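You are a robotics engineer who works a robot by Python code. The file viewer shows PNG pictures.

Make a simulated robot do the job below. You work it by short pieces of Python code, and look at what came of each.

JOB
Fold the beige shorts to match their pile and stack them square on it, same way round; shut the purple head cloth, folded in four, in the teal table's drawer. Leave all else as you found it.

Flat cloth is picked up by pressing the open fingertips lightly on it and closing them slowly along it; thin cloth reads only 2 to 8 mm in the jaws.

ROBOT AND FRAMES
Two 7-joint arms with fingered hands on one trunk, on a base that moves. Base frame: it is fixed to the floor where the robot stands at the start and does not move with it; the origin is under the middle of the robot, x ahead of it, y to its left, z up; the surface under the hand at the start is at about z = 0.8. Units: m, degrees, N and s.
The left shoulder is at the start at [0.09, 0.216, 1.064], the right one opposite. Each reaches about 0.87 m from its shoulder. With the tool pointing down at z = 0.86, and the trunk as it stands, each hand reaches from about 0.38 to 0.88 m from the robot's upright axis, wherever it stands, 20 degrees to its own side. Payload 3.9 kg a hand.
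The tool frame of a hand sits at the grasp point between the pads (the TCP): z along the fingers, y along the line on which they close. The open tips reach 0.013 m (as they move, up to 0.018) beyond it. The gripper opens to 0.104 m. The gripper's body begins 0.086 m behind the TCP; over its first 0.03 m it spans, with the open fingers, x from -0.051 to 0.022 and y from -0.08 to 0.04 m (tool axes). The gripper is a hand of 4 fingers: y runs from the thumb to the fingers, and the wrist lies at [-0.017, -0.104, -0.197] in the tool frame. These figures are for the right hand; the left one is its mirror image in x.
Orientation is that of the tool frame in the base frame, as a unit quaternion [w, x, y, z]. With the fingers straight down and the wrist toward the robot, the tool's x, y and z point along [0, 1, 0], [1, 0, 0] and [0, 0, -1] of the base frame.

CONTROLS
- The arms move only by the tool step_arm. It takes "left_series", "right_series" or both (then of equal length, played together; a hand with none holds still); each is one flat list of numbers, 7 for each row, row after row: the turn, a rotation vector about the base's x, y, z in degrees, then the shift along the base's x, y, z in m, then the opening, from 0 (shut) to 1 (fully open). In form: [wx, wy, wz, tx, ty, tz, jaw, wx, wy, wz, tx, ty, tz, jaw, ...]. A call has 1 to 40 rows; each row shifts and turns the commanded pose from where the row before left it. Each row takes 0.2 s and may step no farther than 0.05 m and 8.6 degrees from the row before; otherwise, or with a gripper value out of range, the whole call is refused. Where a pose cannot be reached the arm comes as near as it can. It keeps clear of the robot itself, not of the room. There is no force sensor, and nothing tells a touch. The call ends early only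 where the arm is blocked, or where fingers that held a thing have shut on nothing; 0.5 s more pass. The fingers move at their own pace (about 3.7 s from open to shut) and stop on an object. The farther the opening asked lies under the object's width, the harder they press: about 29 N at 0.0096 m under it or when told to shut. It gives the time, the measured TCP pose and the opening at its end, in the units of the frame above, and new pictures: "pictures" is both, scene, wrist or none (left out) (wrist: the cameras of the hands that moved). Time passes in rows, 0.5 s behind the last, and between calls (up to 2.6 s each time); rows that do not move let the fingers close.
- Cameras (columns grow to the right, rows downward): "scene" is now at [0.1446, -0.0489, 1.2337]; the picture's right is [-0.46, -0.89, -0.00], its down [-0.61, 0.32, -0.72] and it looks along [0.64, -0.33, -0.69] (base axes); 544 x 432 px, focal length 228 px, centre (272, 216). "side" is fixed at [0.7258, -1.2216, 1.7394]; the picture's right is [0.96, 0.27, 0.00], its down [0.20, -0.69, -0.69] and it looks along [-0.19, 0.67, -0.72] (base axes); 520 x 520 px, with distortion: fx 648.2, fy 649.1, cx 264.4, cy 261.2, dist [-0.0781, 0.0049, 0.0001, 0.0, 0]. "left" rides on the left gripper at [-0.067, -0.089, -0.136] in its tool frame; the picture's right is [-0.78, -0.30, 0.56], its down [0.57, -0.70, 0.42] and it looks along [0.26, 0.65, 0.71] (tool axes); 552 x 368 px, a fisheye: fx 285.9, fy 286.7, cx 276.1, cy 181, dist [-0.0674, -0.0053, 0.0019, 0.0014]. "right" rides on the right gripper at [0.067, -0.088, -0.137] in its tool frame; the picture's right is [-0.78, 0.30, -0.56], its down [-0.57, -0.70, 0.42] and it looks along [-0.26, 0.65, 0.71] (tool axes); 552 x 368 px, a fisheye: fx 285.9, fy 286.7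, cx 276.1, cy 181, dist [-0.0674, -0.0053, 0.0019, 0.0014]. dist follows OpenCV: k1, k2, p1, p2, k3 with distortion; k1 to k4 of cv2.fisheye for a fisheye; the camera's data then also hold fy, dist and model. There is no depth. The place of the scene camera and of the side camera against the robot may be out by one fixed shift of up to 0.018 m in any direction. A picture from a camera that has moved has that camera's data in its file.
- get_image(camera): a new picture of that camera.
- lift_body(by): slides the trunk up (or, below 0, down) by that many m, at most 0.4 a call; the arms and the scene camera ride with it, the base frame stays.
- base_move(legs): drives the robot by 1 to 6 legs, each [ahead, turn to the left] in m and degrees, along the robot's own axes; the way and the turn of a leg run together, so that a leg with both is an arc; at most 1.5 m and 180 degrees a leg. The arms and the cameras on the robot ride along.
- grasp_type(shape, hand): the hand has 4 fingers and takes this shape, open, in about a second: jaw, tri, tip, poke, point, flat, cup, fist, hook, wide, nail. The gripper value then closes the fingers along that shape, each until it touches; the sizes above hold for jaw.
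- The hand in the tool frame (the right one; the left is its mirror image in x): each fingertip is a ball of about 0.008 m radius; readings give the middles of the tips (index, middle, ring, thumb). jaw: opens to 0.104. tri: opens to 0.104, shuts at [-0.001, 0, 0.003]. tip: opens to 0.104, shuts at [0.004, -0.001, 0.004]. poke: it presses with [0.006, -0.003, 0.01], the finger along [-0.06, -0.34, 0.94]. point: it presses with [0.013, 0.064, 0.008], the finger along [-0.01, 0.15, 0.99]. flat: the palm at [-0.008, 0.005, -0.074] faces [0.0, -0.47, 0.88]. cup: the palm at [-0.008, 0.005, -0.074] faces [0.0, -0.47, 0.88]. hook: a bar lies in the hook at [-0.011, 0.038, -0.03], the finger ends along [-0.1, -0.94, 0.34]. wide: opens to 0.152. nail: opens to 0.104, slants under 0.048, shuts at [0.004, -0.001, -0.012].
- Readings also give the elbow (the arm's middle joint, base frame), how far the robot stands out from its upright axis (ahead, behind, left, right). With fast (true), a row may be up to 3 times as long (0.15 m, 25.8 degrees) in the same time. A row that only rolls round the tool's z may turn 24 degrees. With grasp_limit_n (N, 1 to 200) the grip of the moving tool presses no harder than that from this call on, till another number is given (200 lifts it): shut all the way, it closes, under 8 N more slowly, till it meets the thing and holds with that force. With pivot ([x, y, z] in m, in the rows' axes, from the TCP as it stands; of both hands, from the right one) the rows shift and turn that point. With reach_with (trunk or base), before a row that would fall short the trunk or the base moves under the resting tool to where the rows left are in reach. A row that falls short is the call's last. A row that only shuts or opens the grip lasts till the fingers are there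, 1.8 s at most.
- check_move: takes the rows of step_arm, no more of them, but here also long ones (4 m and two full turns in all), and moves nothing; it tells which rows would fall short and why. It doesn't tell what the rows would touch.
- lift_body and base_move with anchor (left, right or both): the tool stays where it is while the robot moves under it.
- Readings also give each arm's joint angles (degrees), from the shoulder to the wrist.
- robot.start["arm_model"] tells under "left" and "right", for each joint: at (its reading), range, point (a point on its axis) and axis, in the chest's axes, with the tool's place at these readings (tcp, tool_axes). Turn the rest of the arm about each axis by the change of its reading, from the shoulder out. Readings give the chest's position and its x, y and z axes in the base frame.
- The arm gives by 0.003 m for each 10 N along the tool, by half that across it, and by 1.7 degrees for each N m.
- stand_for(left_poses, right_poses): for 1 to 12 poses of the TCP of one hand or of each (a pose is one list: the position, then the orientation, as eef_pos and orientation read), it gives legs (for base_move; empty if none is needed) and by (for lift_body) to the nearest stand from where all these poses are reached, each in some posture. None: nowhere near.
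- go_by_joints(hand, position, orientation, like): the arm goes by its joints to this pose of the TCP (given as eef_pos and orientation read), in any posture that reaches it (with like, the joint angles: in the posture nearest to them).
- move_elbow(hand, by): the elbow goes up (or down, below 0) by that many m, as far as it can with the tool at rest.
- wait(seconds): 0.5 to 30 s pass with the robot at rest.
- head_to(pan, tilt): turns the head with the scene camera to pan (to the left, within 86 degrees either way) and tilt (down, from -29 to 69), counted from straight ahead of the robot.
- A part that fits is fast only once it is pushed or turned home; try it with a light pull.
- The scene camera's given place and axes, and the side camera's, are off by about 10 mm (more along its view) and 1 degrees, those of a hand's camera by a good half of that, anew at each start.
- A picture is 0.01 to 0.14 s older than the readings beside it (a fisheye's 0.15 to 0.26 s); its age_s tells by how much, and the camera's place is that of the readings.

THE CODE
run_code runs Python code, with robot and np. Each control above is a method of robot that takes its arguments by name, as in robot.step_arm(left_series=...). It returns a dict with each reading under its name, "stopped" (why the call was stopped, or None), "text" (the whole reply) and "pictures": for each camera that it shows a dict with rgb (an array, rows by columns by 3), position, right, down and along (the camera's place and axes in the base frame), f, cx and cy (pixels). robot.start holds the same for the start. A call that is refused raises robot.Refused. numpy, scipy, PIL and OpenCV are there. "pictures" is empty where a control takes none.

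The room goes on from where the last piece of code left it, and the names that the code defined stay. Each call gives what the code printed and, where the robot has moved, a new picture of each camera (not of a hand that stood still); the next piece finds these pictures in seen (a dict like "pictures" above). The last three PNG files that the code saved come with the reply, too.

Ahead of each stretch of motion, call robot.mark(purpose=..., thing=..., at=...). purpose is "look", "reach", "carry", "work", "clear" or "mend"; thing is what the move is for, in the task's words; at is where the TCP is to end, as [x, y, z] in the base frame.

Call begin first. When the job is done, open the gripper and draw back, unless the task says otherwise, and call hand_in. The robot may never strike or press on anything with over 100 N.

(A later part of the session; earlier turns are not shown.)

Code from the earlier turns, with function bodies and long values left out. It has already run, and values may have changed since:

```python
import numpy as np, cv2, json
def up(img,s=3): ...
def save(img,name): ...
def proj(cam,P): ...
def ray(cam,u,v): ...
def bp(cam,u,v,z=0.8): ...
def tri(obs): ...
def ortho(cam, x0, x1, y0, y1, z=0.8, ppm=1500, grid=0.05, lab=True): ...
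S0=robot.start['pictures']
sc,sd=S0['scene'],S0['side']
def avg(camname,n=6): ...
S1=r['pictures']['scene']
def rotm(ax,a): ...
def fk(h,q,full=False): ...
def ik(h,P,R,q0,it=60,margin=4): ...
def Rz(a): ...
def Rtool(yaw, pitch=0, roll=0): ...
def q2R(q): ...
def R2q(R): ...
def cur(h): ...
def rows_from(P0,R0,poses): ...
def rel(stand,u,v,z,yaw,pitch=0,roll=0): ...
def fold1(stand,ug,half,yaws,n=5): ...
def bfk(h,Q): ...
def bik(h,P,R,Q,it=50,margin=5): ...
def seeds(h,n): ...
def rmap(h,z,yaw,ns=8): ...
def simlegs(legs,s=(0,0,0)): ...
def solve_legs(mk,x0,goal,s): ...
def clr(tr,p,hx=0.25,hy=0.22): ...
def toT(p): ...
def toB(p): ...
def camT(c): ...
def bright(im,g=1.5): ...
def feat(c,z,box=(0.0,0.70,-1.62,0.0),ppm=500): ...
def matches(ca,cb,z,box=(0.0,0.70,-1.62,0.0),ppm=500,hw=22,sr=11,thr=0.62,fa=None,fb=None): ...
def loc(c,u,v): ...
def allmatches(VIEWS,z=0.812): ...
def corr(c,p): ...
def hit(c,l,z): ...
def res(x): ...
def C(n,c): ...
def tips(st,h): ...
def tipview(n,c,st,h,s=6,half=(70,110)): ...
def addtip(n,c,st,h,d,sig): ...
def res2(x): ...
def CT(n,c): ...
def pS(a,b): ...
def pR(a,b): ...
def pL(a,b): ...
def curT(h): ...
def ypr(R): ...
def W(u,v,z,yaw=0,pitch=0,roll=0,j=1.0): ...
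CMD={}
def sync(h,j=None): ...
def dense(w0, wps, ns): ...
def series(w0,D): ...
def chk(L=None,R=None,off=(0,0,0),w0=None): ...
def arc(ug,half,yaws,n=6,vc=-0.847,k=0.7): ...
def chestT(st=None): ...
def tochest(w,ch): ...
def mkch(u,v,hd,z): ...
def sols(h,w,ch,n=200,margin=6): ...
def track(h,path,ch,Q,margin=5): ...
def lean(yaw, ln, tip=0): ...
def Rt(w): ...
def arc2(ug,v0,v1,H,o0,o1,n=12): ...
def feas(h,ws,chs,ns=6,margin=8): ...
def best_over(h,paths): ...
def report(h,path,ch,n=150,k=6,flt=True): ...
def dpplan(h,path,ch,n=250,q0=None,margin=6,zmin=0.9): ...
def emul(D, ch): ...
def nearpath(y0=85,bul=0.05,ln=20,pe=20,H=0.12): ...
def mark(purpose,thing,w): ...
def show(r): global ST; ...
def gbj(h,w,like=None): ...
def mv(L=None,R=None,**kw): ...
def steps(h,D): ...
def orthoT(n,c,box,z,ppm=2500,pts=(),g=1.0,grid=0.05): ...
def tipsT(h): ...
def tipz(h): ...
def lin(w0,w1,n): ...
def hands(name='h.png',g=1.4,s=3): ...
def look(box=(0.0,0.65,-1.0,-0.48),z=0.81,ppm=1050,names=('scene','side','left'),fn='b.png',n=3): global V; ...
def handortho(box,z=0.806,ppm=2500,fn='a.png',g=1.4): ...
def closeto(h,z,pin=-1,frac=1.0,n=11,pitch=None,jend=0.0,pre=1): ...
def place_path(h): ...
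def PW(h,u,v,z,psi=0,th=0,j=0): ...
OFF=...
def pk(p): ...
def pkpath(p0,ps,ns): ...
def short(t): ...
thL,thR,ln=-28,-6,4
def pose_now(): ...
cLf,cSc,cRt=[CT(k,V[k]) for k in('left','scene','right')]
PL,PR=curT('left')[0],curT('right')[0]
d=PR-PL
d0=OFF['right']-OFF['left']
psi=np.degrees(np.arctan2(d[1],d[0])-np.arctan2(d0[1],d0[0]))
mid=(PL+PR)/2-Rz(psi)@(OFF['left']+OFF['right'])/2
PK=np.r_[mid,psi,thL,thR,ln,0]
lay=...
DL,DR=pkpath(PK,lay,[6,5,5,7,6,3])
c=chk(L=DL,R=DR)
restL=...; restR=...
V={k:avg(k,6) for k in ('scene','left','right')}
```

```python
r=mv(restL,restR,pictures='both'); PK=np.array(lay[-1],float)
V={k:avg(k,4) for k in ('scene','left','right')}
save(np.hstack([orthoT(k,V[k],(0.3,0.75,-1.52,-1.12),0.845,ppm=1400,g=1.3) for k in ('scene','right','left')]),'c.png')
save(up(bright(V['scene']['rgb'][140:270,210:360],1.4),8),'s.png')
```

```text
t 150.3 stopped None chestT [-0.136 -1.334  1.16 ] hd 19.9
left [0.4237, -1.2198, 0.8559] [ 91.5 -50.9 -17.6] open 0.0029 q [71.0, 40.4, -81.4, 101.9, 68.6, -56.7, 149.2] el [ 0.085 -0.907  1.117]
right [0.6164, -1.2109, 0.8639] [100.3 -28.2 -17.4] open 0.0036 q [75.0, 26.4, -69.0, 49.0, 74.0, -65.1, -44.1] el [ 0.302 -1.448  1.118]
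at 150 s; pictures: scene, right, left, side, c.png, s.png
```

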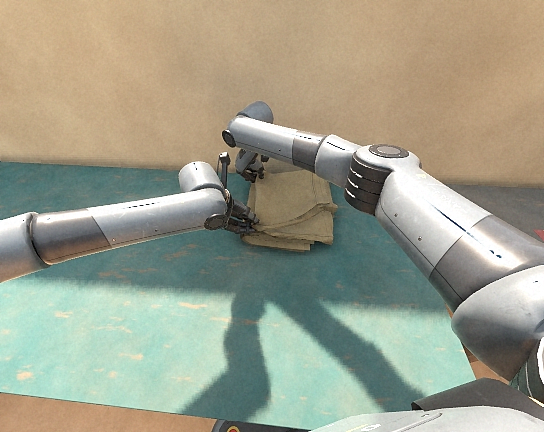

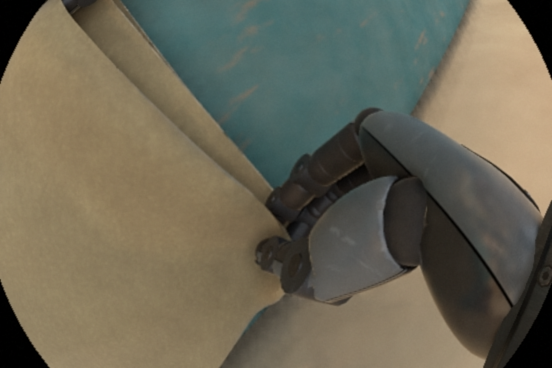

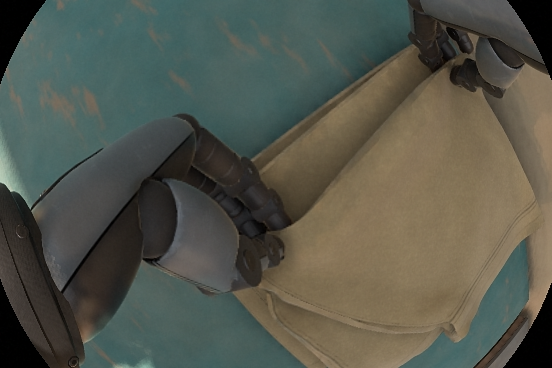

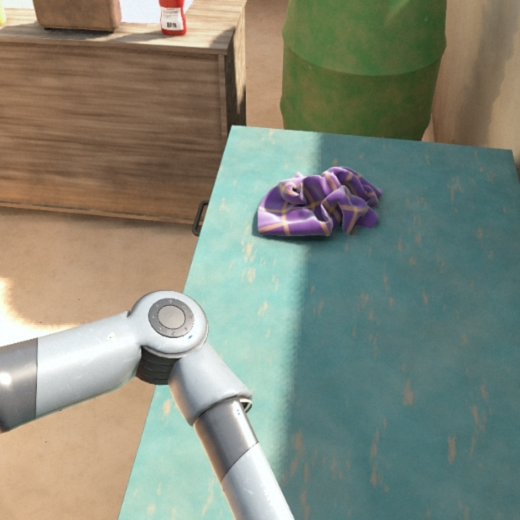

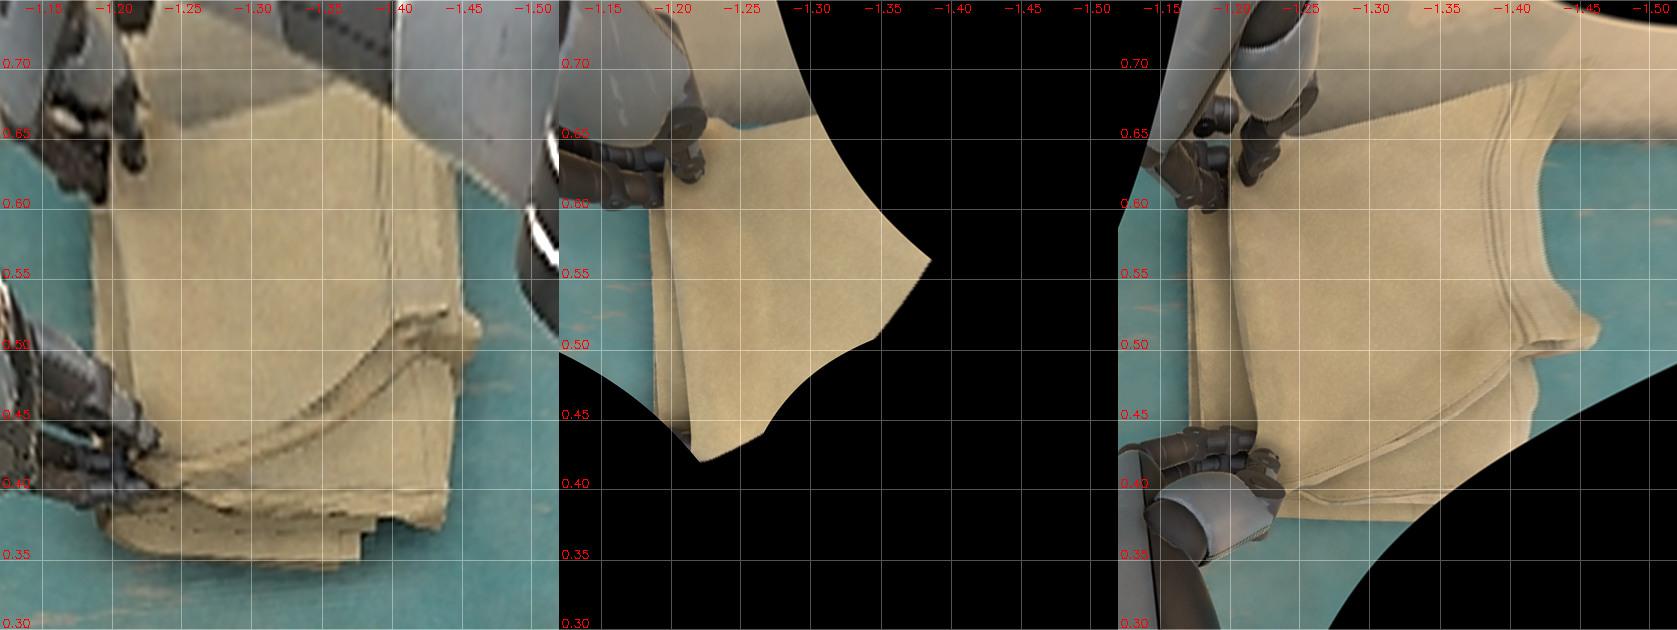

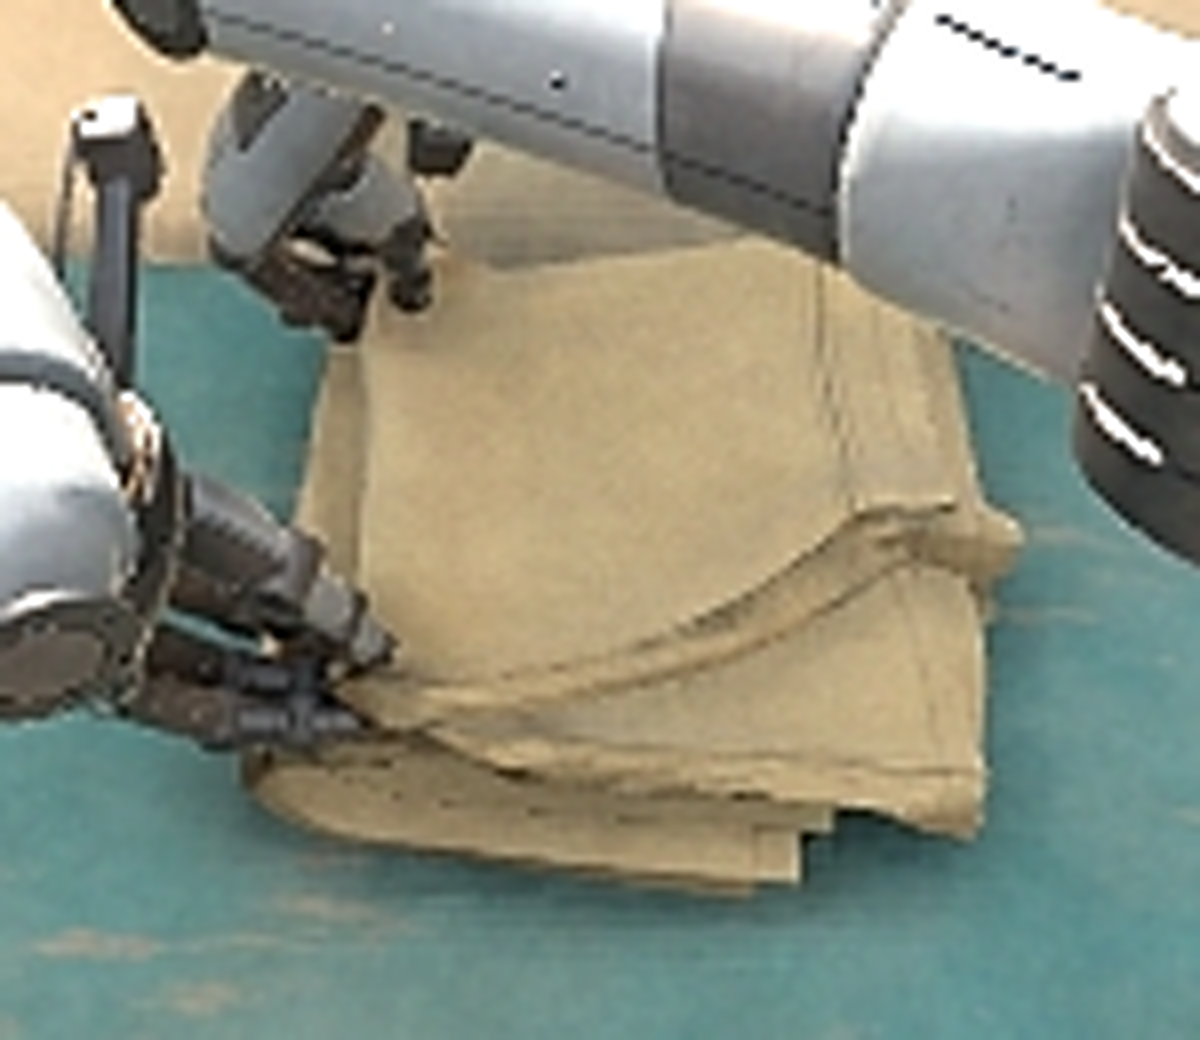

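```python
cLf,cSc,cRt=[CT(k,V[k]) for k in('left','scene','right')]
save(up(bright(V['left']['rgb'][40:368,220:552],1.7),4),'a.png')
print('inner waist corner',tri([(cSc,337,207),(cLf,461,340)]))
print('top waist corner',tri([(cSc,328.9,202.4),(cLf,451,322)]))
print('top waist seam',tri([(cSc,316.5,203.5),(cLf,440,322)]))
for z in(0.82,0.83,0.84): print(z,'hem',bp(cSc,331.4,243.9,z),'far waist',bp(cLf,541,222,z),bp(cLf,541,222,z+0.04))
print(tipsT('left'),tipsT('right'))
```

```text
inner waist corner (array([ 0.509, -1.462,  0.847]), [0.0002, 0.0002])
top waist corner (array([ 0.517, -1.435,  0.842]), [0.0113, 0.0113])
top waist seam (array([ 0.499, -1.396,  0.856]), [0.0084, 0.0084])
0.82 hem [ 0.391 -1.441  0.82 ] far waist [ 0.734 -1.49   0.82 ] [ 0.676 -1.426  0.86 ]
0.83 hem [ 0.384 -1.439  0.83 ] far waist [ 0.72  -1.474  0.83 ] [ 0.662 -1.41   0.87 ]
0.84 hem [ 0.377 -1.436  0.84 ] far waist [ 0.705 -1.458  0.84 ] [ 0.647 -1.393  0.88 ]
[[ 0.435 -1.216  0.848]
 [ 0.418 -1.215  0.84 ]
 [ 0.396 -1.218  0.843]
 [ 0.422 -1.222  0.858]] [[ 0.61  -1.203  0.852]
 [ 0.628 -1.2    0.859]
 [ 0.645 -1.202  0.87 ]
 [ 0.616 -1.217  0.865]]
at 150 s; pictures: a.png
```

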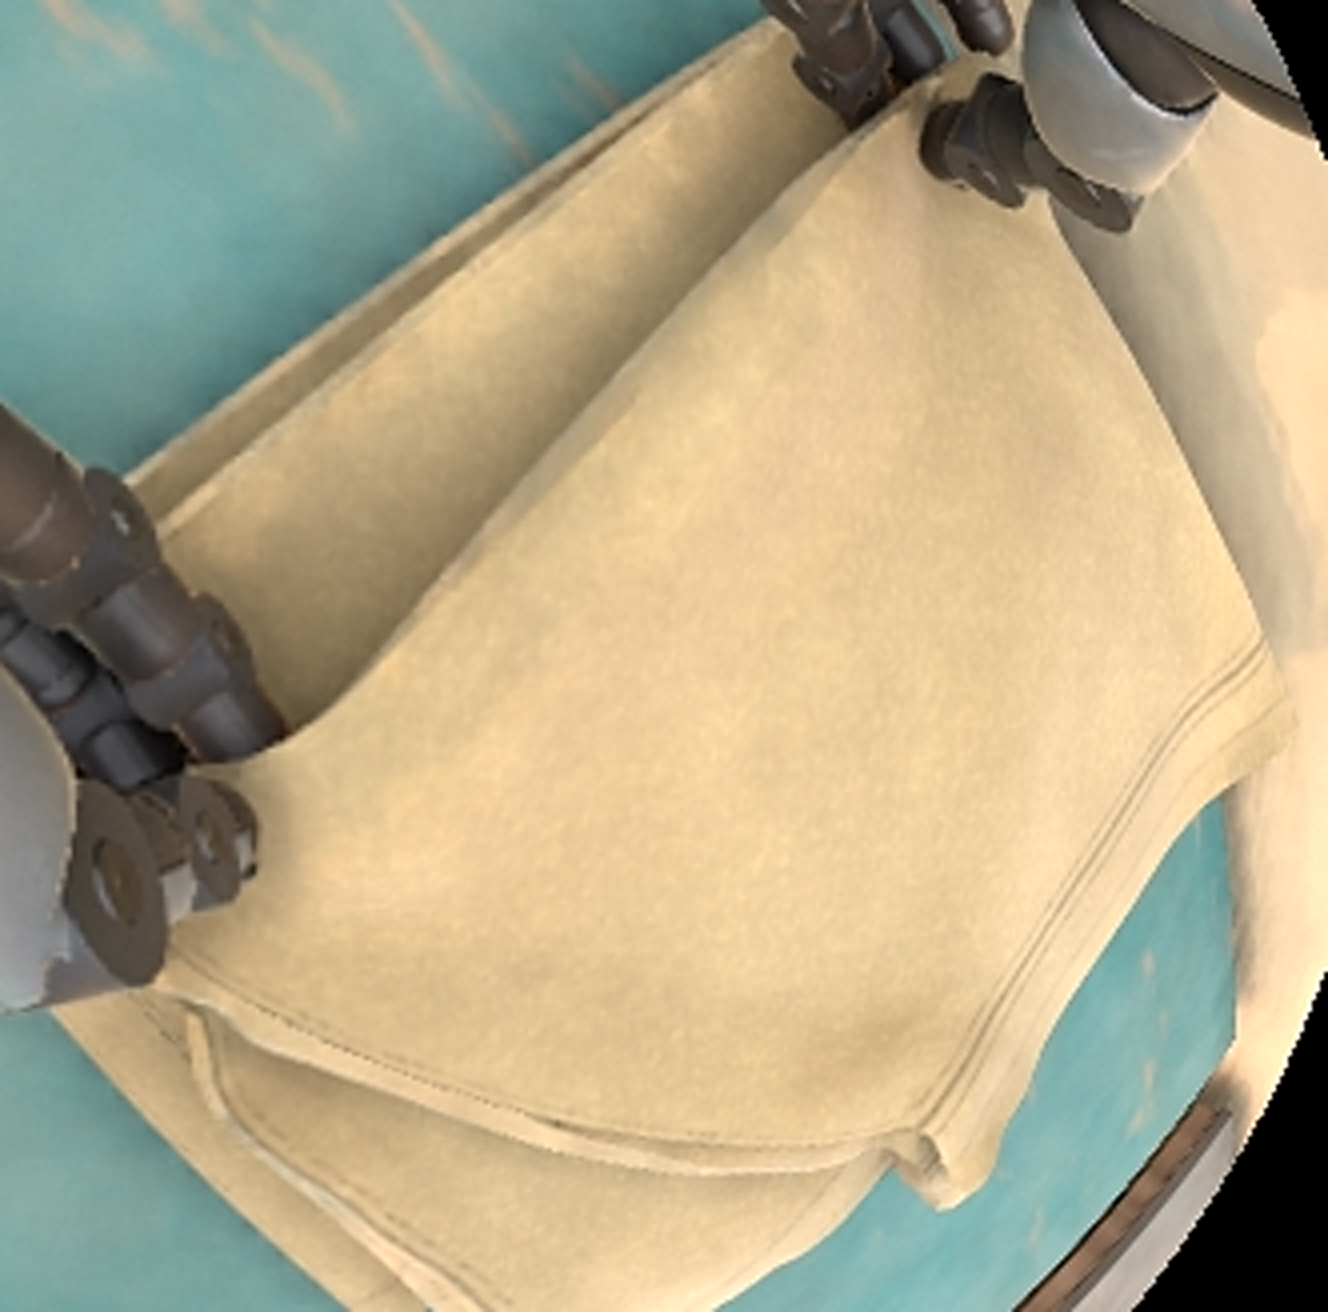

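```python
wl=CMD['left']+np.array([-0.007,0.023,0.003,-3,0,0,0]); wr=CMD['right']+np.array([-0.007,0.012,-0.002,-3,0,0,0])
DL=dense(CMD['left'],[wl],[5]); DR=dense(CMD['right'],[wr],[5])
def opened(w,dj,keep=1.0):
    o=w.copy(); o[:3]-=keep*Rt(w)[:,1]*0.052*dj; o[6]=w[6]+dj; return o
ol=opened(wl,0.38); orr=opened(wr,0.38,0.5)+np.array([0,0,0.006,0,0,0,0])
Lw=[ol,ol+np.array([0,0.045,0.008,0,0,0,0.1]),W(0.34,-1.06,0.95,60,-30,-10,0.6),W(0.27,-0.98,1.0,20,-10,0,0.6)]
Rw=[orr,orr+np.array([-0.005,0.022,0.03,0,6,0,0.1]),W(0.55,-1.25,0.97,80,-10,-12,0.6),W(0.42,-1.44,1.02,55,0,0,0.6)]
DL2=dense(wl,Lw,[8,4,6,8]); DR2=dense(wr,Rw,[8,4,6,8])
c=chk(L=np.vstack([DL,DL2]),R=np.vstack([DR,DR2])); print(short(c),steps('left',np.vstack([DL,DL2])),steps('right',np.vstack([DR,DR2])))
if c.startswith('every'):
    mv(DL,DR)
    mark('clear','folded beige shorts',Lw[-1])
    r=mv(DL2,DR2,pictures='both')
    V={k:avg(k,4) for k in ('scene','left','right')}
    save(np.hstack([orthoT(k,V[k],(0.3,0.75,-1.52,-1.12),0.845,ppm=1400,g=1.3) for k in ('scene','right','left')]),'c.png')
    save(up(bright(V['scene']['rgb'][140:270,210:360],1.4),8),'s.png')
```

```text
every row is in reach (np.float64(7.0), np.float64(0.029)) (np.float64(4.1), np.float64(0.037))
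t 152.7 stopped None chestT [-0.136 -1.334  1.16 ] hd 19.9
left [0.4175, -1.1977, 0.8586] [ 88.3 -50.7 -17.6] open 0.0 q [70.3, 44.1, -80.4, 103.2, 71.8, -56.2, 142.6] el [ 0.072 -0.893  1.121]
right [0.6093, -1.1995, 0.8628] [ 97.5 -28.1 -17.4] open 0.0036 q [75.2, 25.0, -69.5, 49.0, 72.5, -65.3, -39.4] el [ 0.299 -1.442  1.117]
t 159.2 stopped None chestT [-0.136 -1.334  1.16 ] hd 19.9
left [0.2689, -0.9803, 1.0012] [20.  -9.9 -0.2] open 0.0623 q [79.4, 90.2, -75.5, 136.8, 72.9, -68.8, 70.4] el [-0.109 -0.816  1.242]
right [0.4174, -1.4404, 1.0219] [54.8  0.2 -0.2] open 0.0619 q [40.4, 115.9, -37.8, 133.8, 109.1, -39.9, 2.0] el [ 0.109 -1.763  1.283]
at 159 s; pictures: scene, right, left, side, c.png, s.png
```

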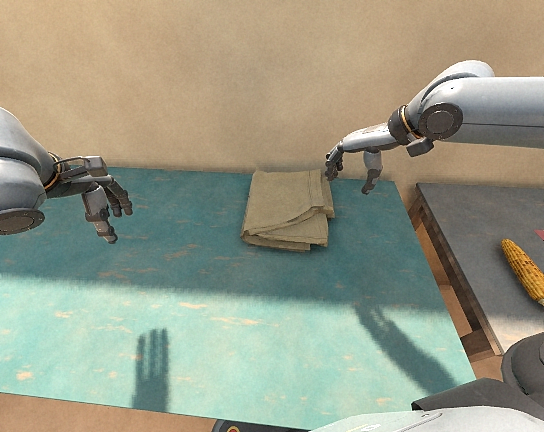

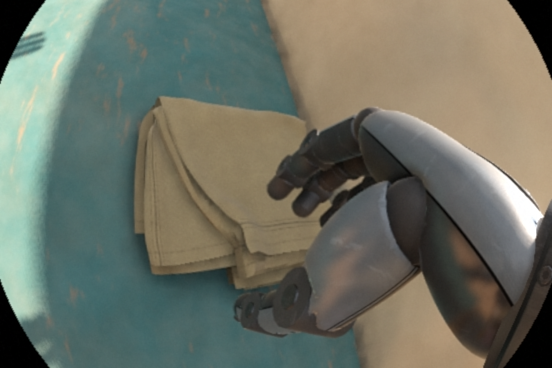

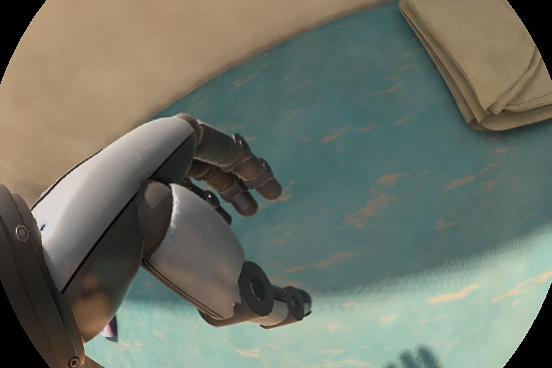

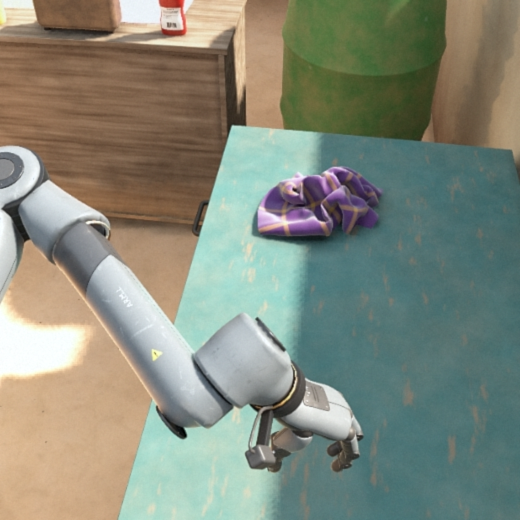

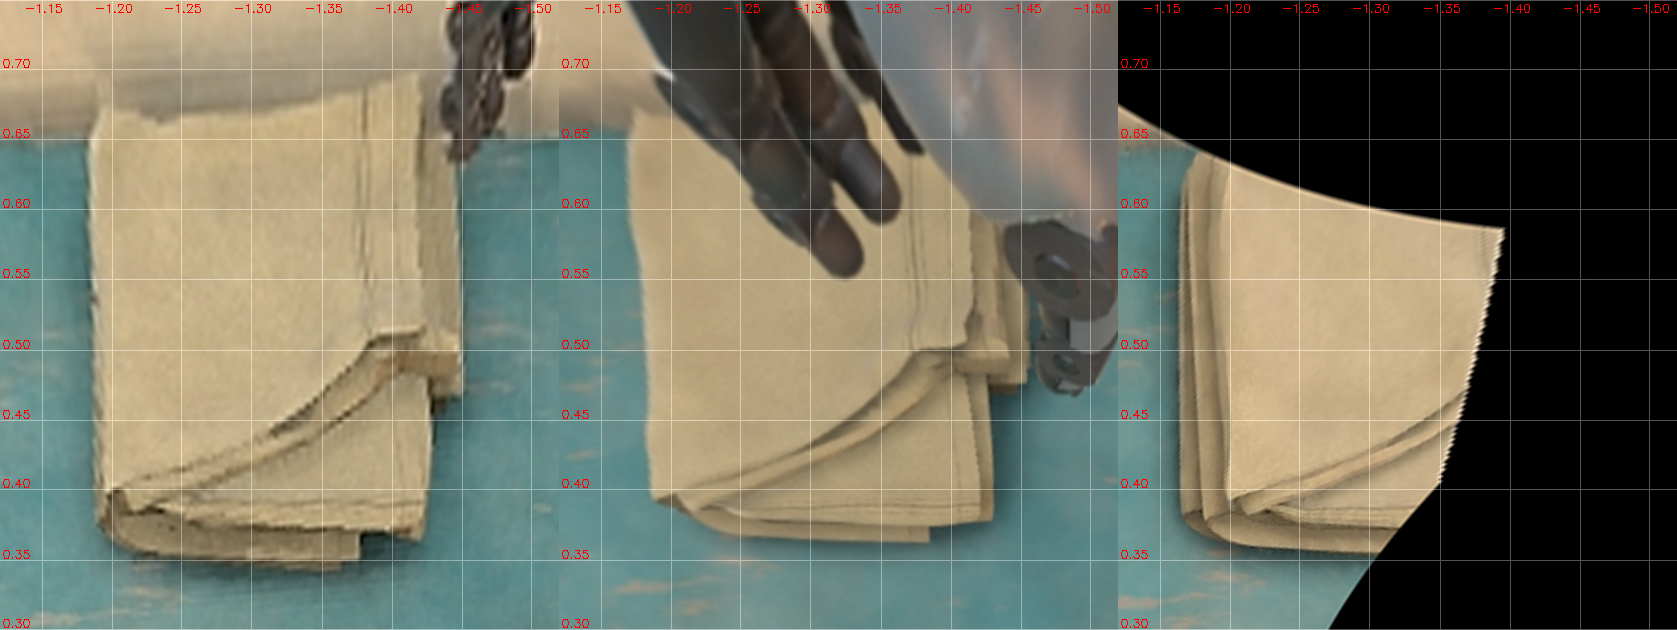

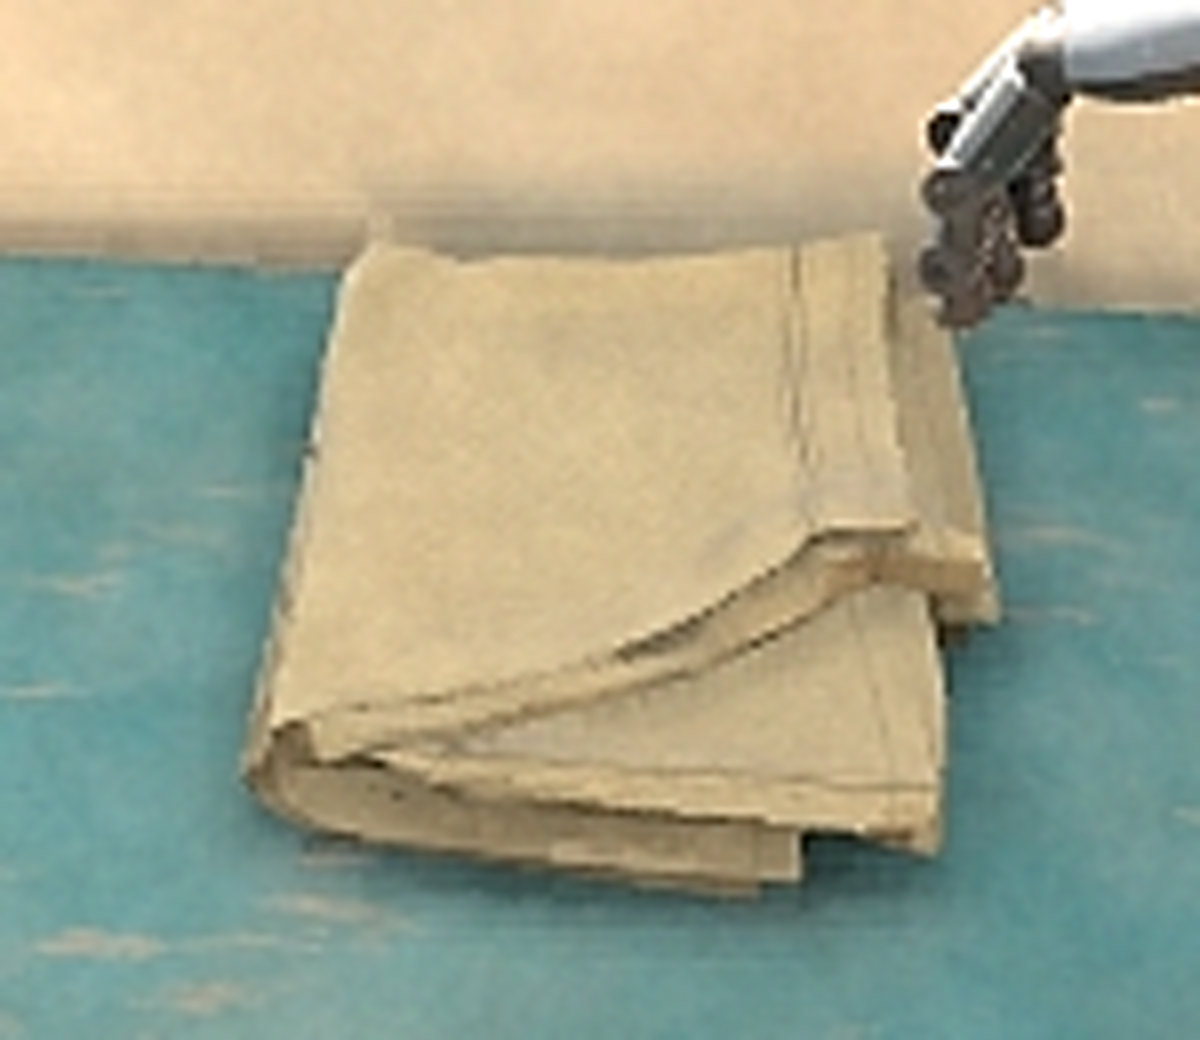

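```python
Dx=avg('side',8)
save(up(bright(Dx['rgb'][155:250,245:395],1.3),10),'a.png')
save(up(bright(S0['left']['rgb'][125:368,335:552],1.4),5),'b.png')
save(up(bright(S0['scene']['rgb'][175:270,178:312],1.2),10),'c.png')
cs0=CT('scene',sc); cd0=CT('side',sd); cs1=CT('scene',S1)
print('handle L corner',tri([(cs0,843/3,1032/3),(cd0,193.5,232)]),'R corner',tri([(cs0,956/3,945/3),(cs1,432/2.5,932/2.5)]))
```

```text
handle L corner (array([-0.031, -0.237,  0.654]), [0.0201, 0.0201]) R corner (array([-0.028, -0.319,  0.724]), [0.0005, 0.0005])
at 159 s; pictures: a.png, b.png, c.png
```

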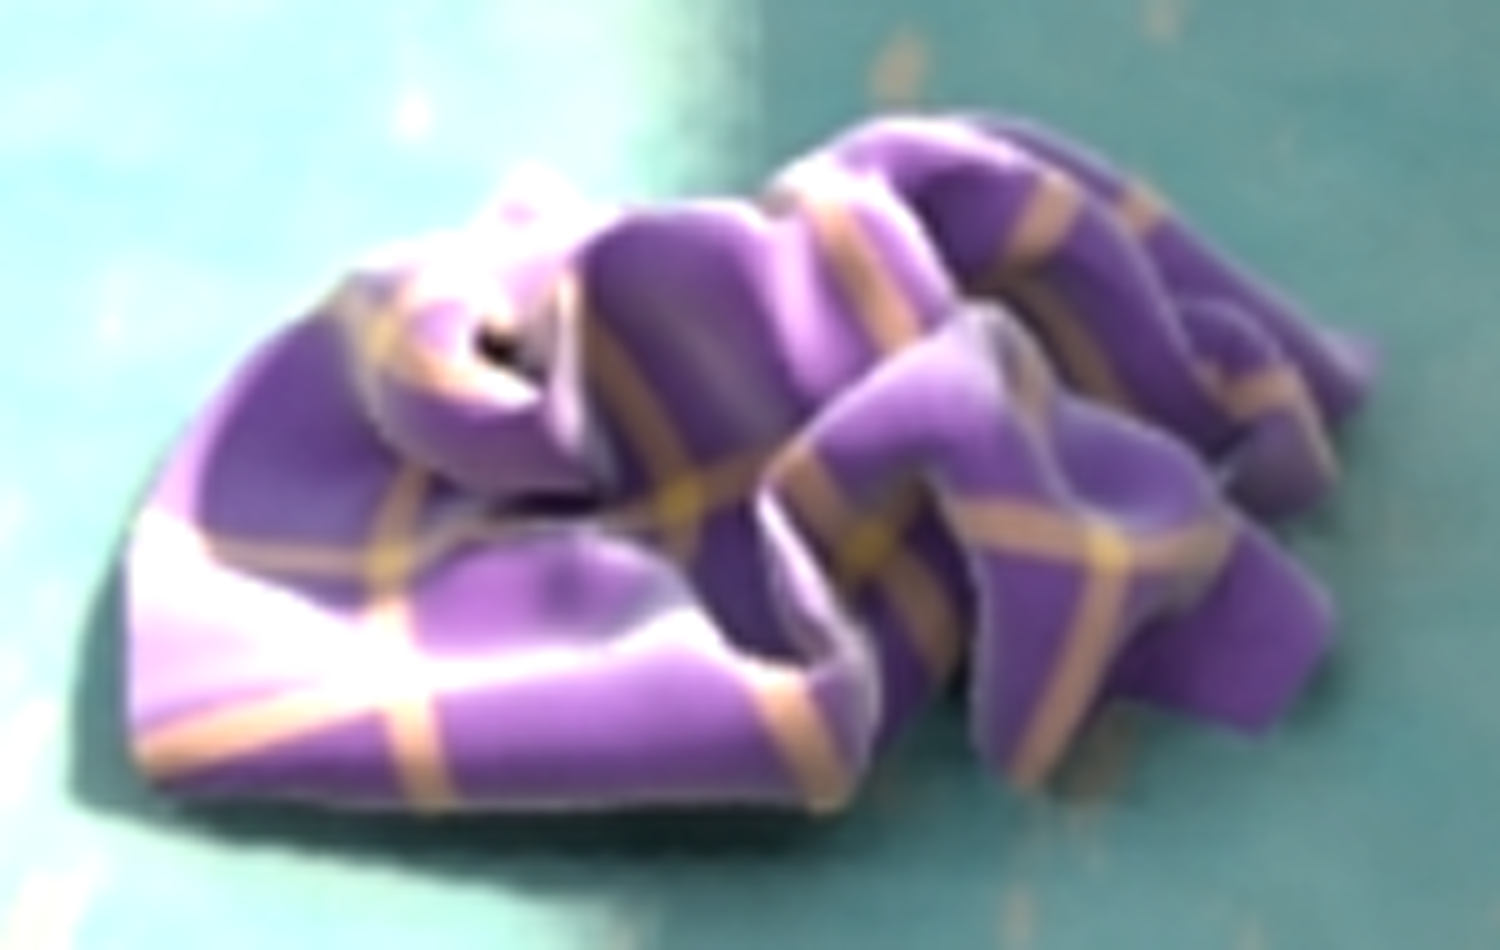

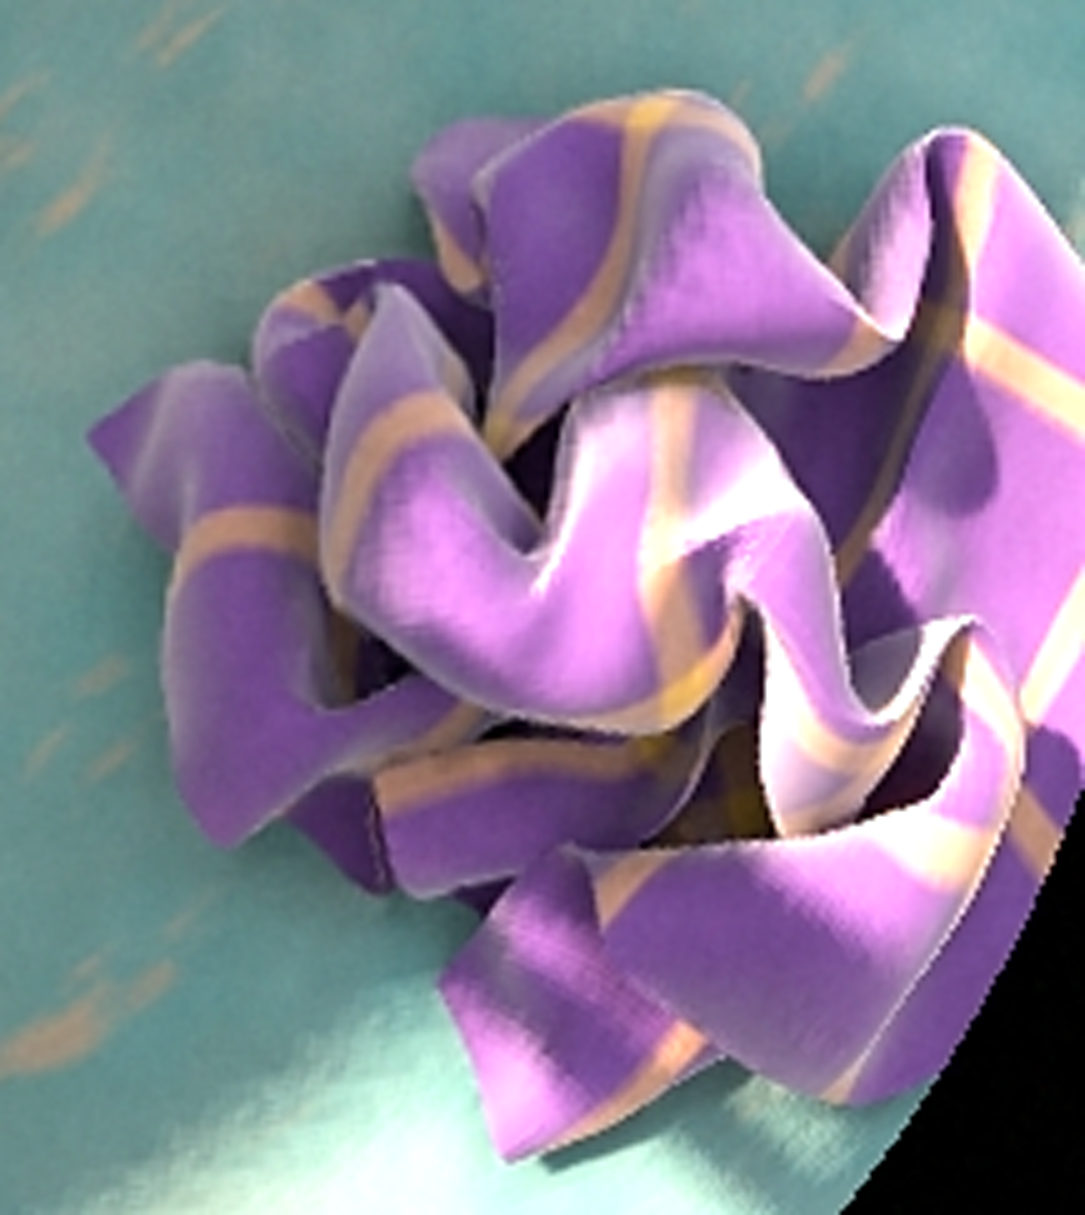

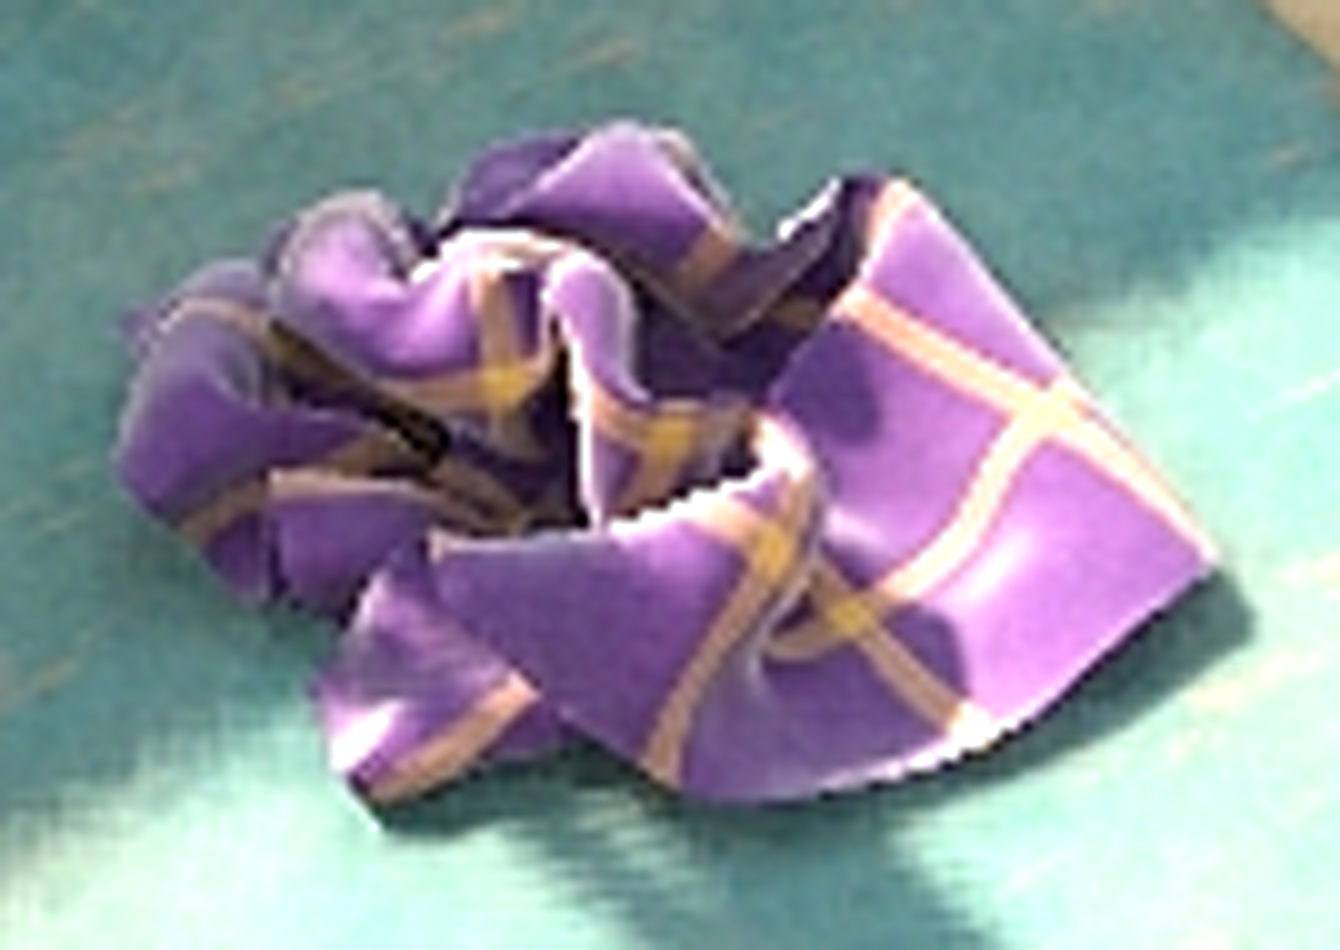

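```python
s0=pose_now()
legs,c=solve_legs(lambda p:[[-0.10,20],[0.06,p[0]],[p[1],0],[0.10,-p[2]]],[60,0.9,100],np.array([-0.31,-0.36,0]),s0); tr=simlegs(legs,s0)
print(legs,c,'leg clearance',clr(tr,(0.037,-1.63),0.25,0.24),clr(tr,(0.034,-0.07),0.25,0.24))
mast=np.array([np.r_[t[:2],0]+Rz(t[2])@np.array([a,b,0]) for t in tr for a in(-0.25,-0.08) for b in(-0.09,0.09)]); print('mast max u',mast[:,0].max())
for h in('left','right'):
    rel_=Rz(-s0[2])@(curT(h)[0]-np.r_[s0[:2],0]); path=np.array([np.r_[t[:2],0]+Rz(t[2])@rel_ for t in tr]); print(h,path[:,0].max(),path[:,1].max(),path[-1])
print('barrel',bp(cd0,283,105,0.7),bp(cd0,350,72,0.95),bp(cd0,350,140,0.5),'counter',bp(cd0,228,49,0.8),bp(cd0,247,130,0.2))
```

```text
[[-0.1, 20.0], [0.06, 60.4], [0.917, 0.0], [0.1, -100.3]] 4.017183520161166e-17 leg clearance 0.054461451360199684 0.13311847506833288
mast max u -0.06945476817400373
left 0.26453139699695744 0.14344903460327274 [ 0.191 -0.165  1.001]
right 0.41624546778220967 0.10016667844137056 [ 0.174 -0.648  1.022]
barrel [0.111 0.268 0.7  ] [0.29  0.044 0.95 ] [0.321 0.407 0.5  ] counter [-0.07  0.39  0.8 ] [-0.089  0.842  0.2  ]
at 159 s; pictures: none, as the robot has not moved
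```

```python
mark('reach','purple head cloth',W(0.25,-0.27,0.9))
r=show(robot.base_move(legs=legs)); r=show(robot.head_to(pan=3,tilt=48)); sync('left'); sync('right')
V={k:avg(k,5) for k in ('scene','left','right','side')}
save(up(bright(V['scene']['rgb'][160:310,160:350],1.15),8),'s.png')
save(np.hstack([orthoT(k,V[k],(0.1,0.5,-0.47,-0.07),0.82,ppm=1400,g=1.2) for k in ('scene','left','right')]),'c.png')
```

```text
t 172.0 stopped None chestT [-0.308 -0.359  1.159] hd -0.1
left [0.1928, -0.1647, 1.001] [-0.  -9.9 -0.2] open 0.0623 q [81.7, 90.4, -78.1, 136.8, 73.0, -68.1, 70.7] el [-0.107  0.118  1.246]
right [0.1751, -0.6478, 1.0218] [34.9  0.  -0.1] open 0.0619 q [40.4, 115.9, -37.7, 133.6, 109.5, -40.1, 1.8] el [-0.225 -0.846  1.283]
t 173.2 stopped None chestT [-0.309 -0.359  1.159] hd -0.1
left [0.1925, -0.1649, 1.0012] [-0.  -9.9 -0.2] open 0.0623 q [81.7, 90.4, -78.1, 136.9, 73.0, -68.1, 70.7] el [-0.107  0.118  1.246]
right [0.1747, -0.6479, 1.0218] [34.9  0.  -0.1] open 0.0619 q [40.3, 115.9, -37.7, 133.6, 109.5, -40.2, 1.8] el [-0.225 -0.846  1.283]
at 173 s; pictures: scene, right, left, side, s.png, c.png
```

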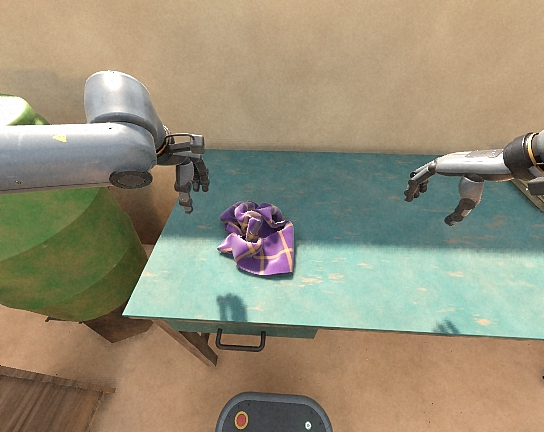

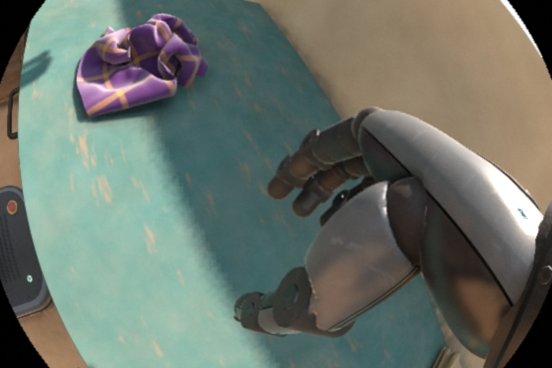

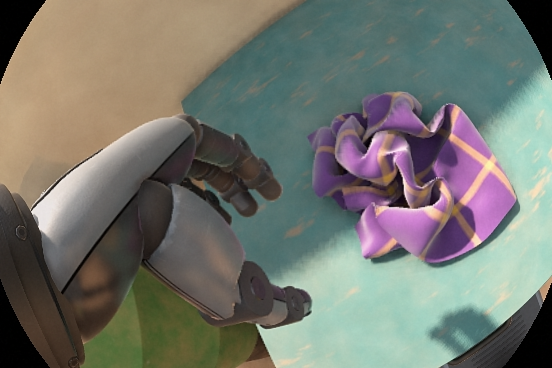

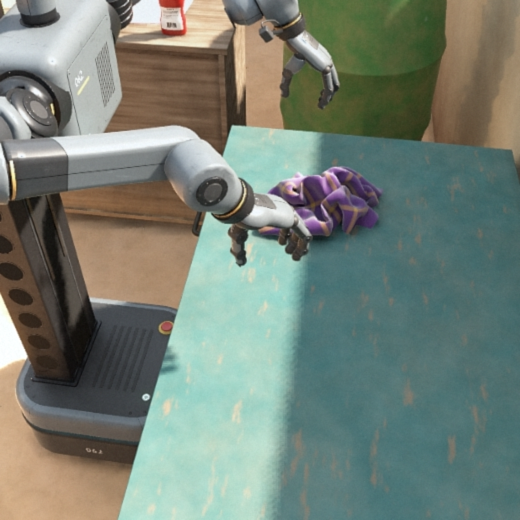

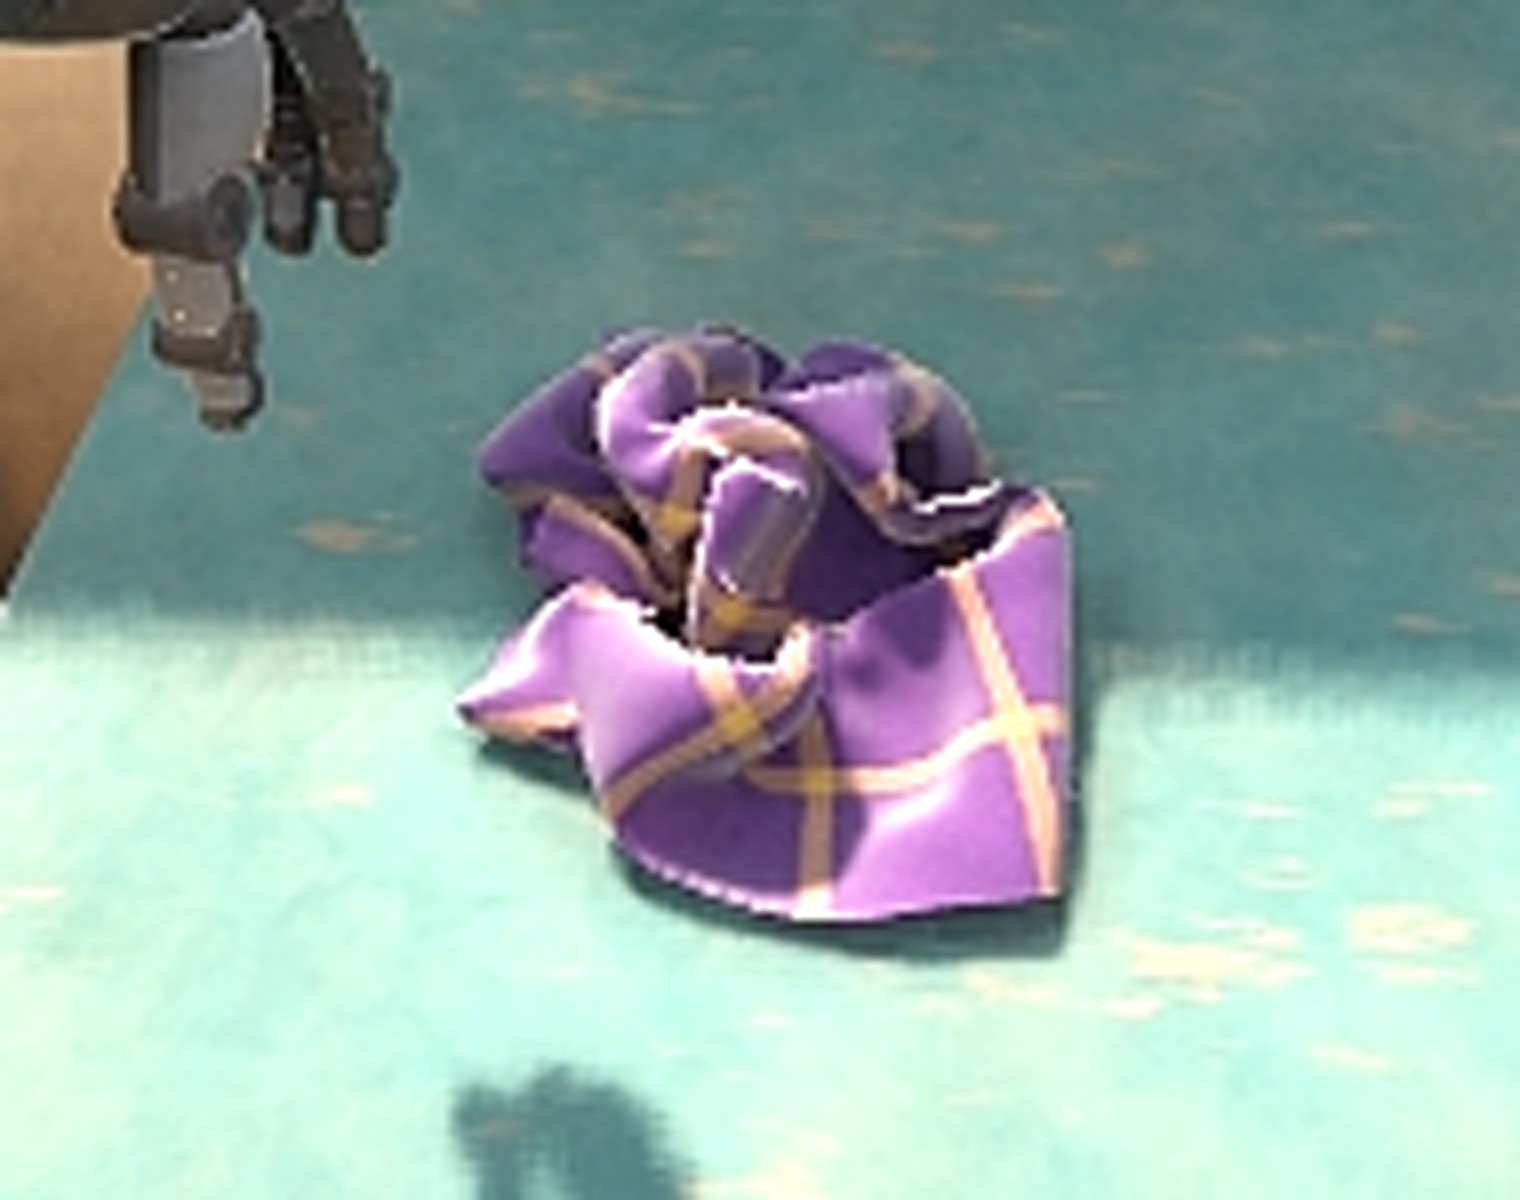

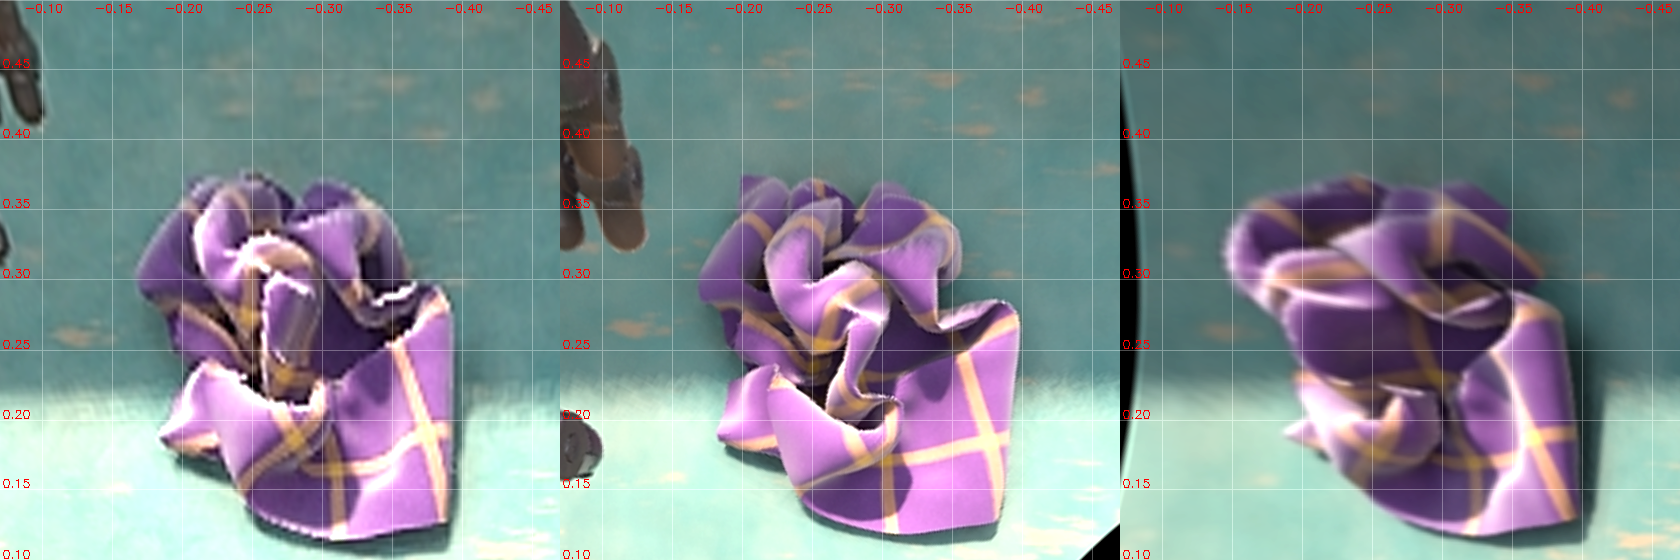

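```python
VC=V
save(up(bright(V['left']['rgb'][80:280,295:530],1.25),6),'a.png')
save(up(bright(V['right']['rgb'][5:130,65:220],1.3),9),'b.png')
```

```text
at 173 s; pictures: a.png, b.png
```

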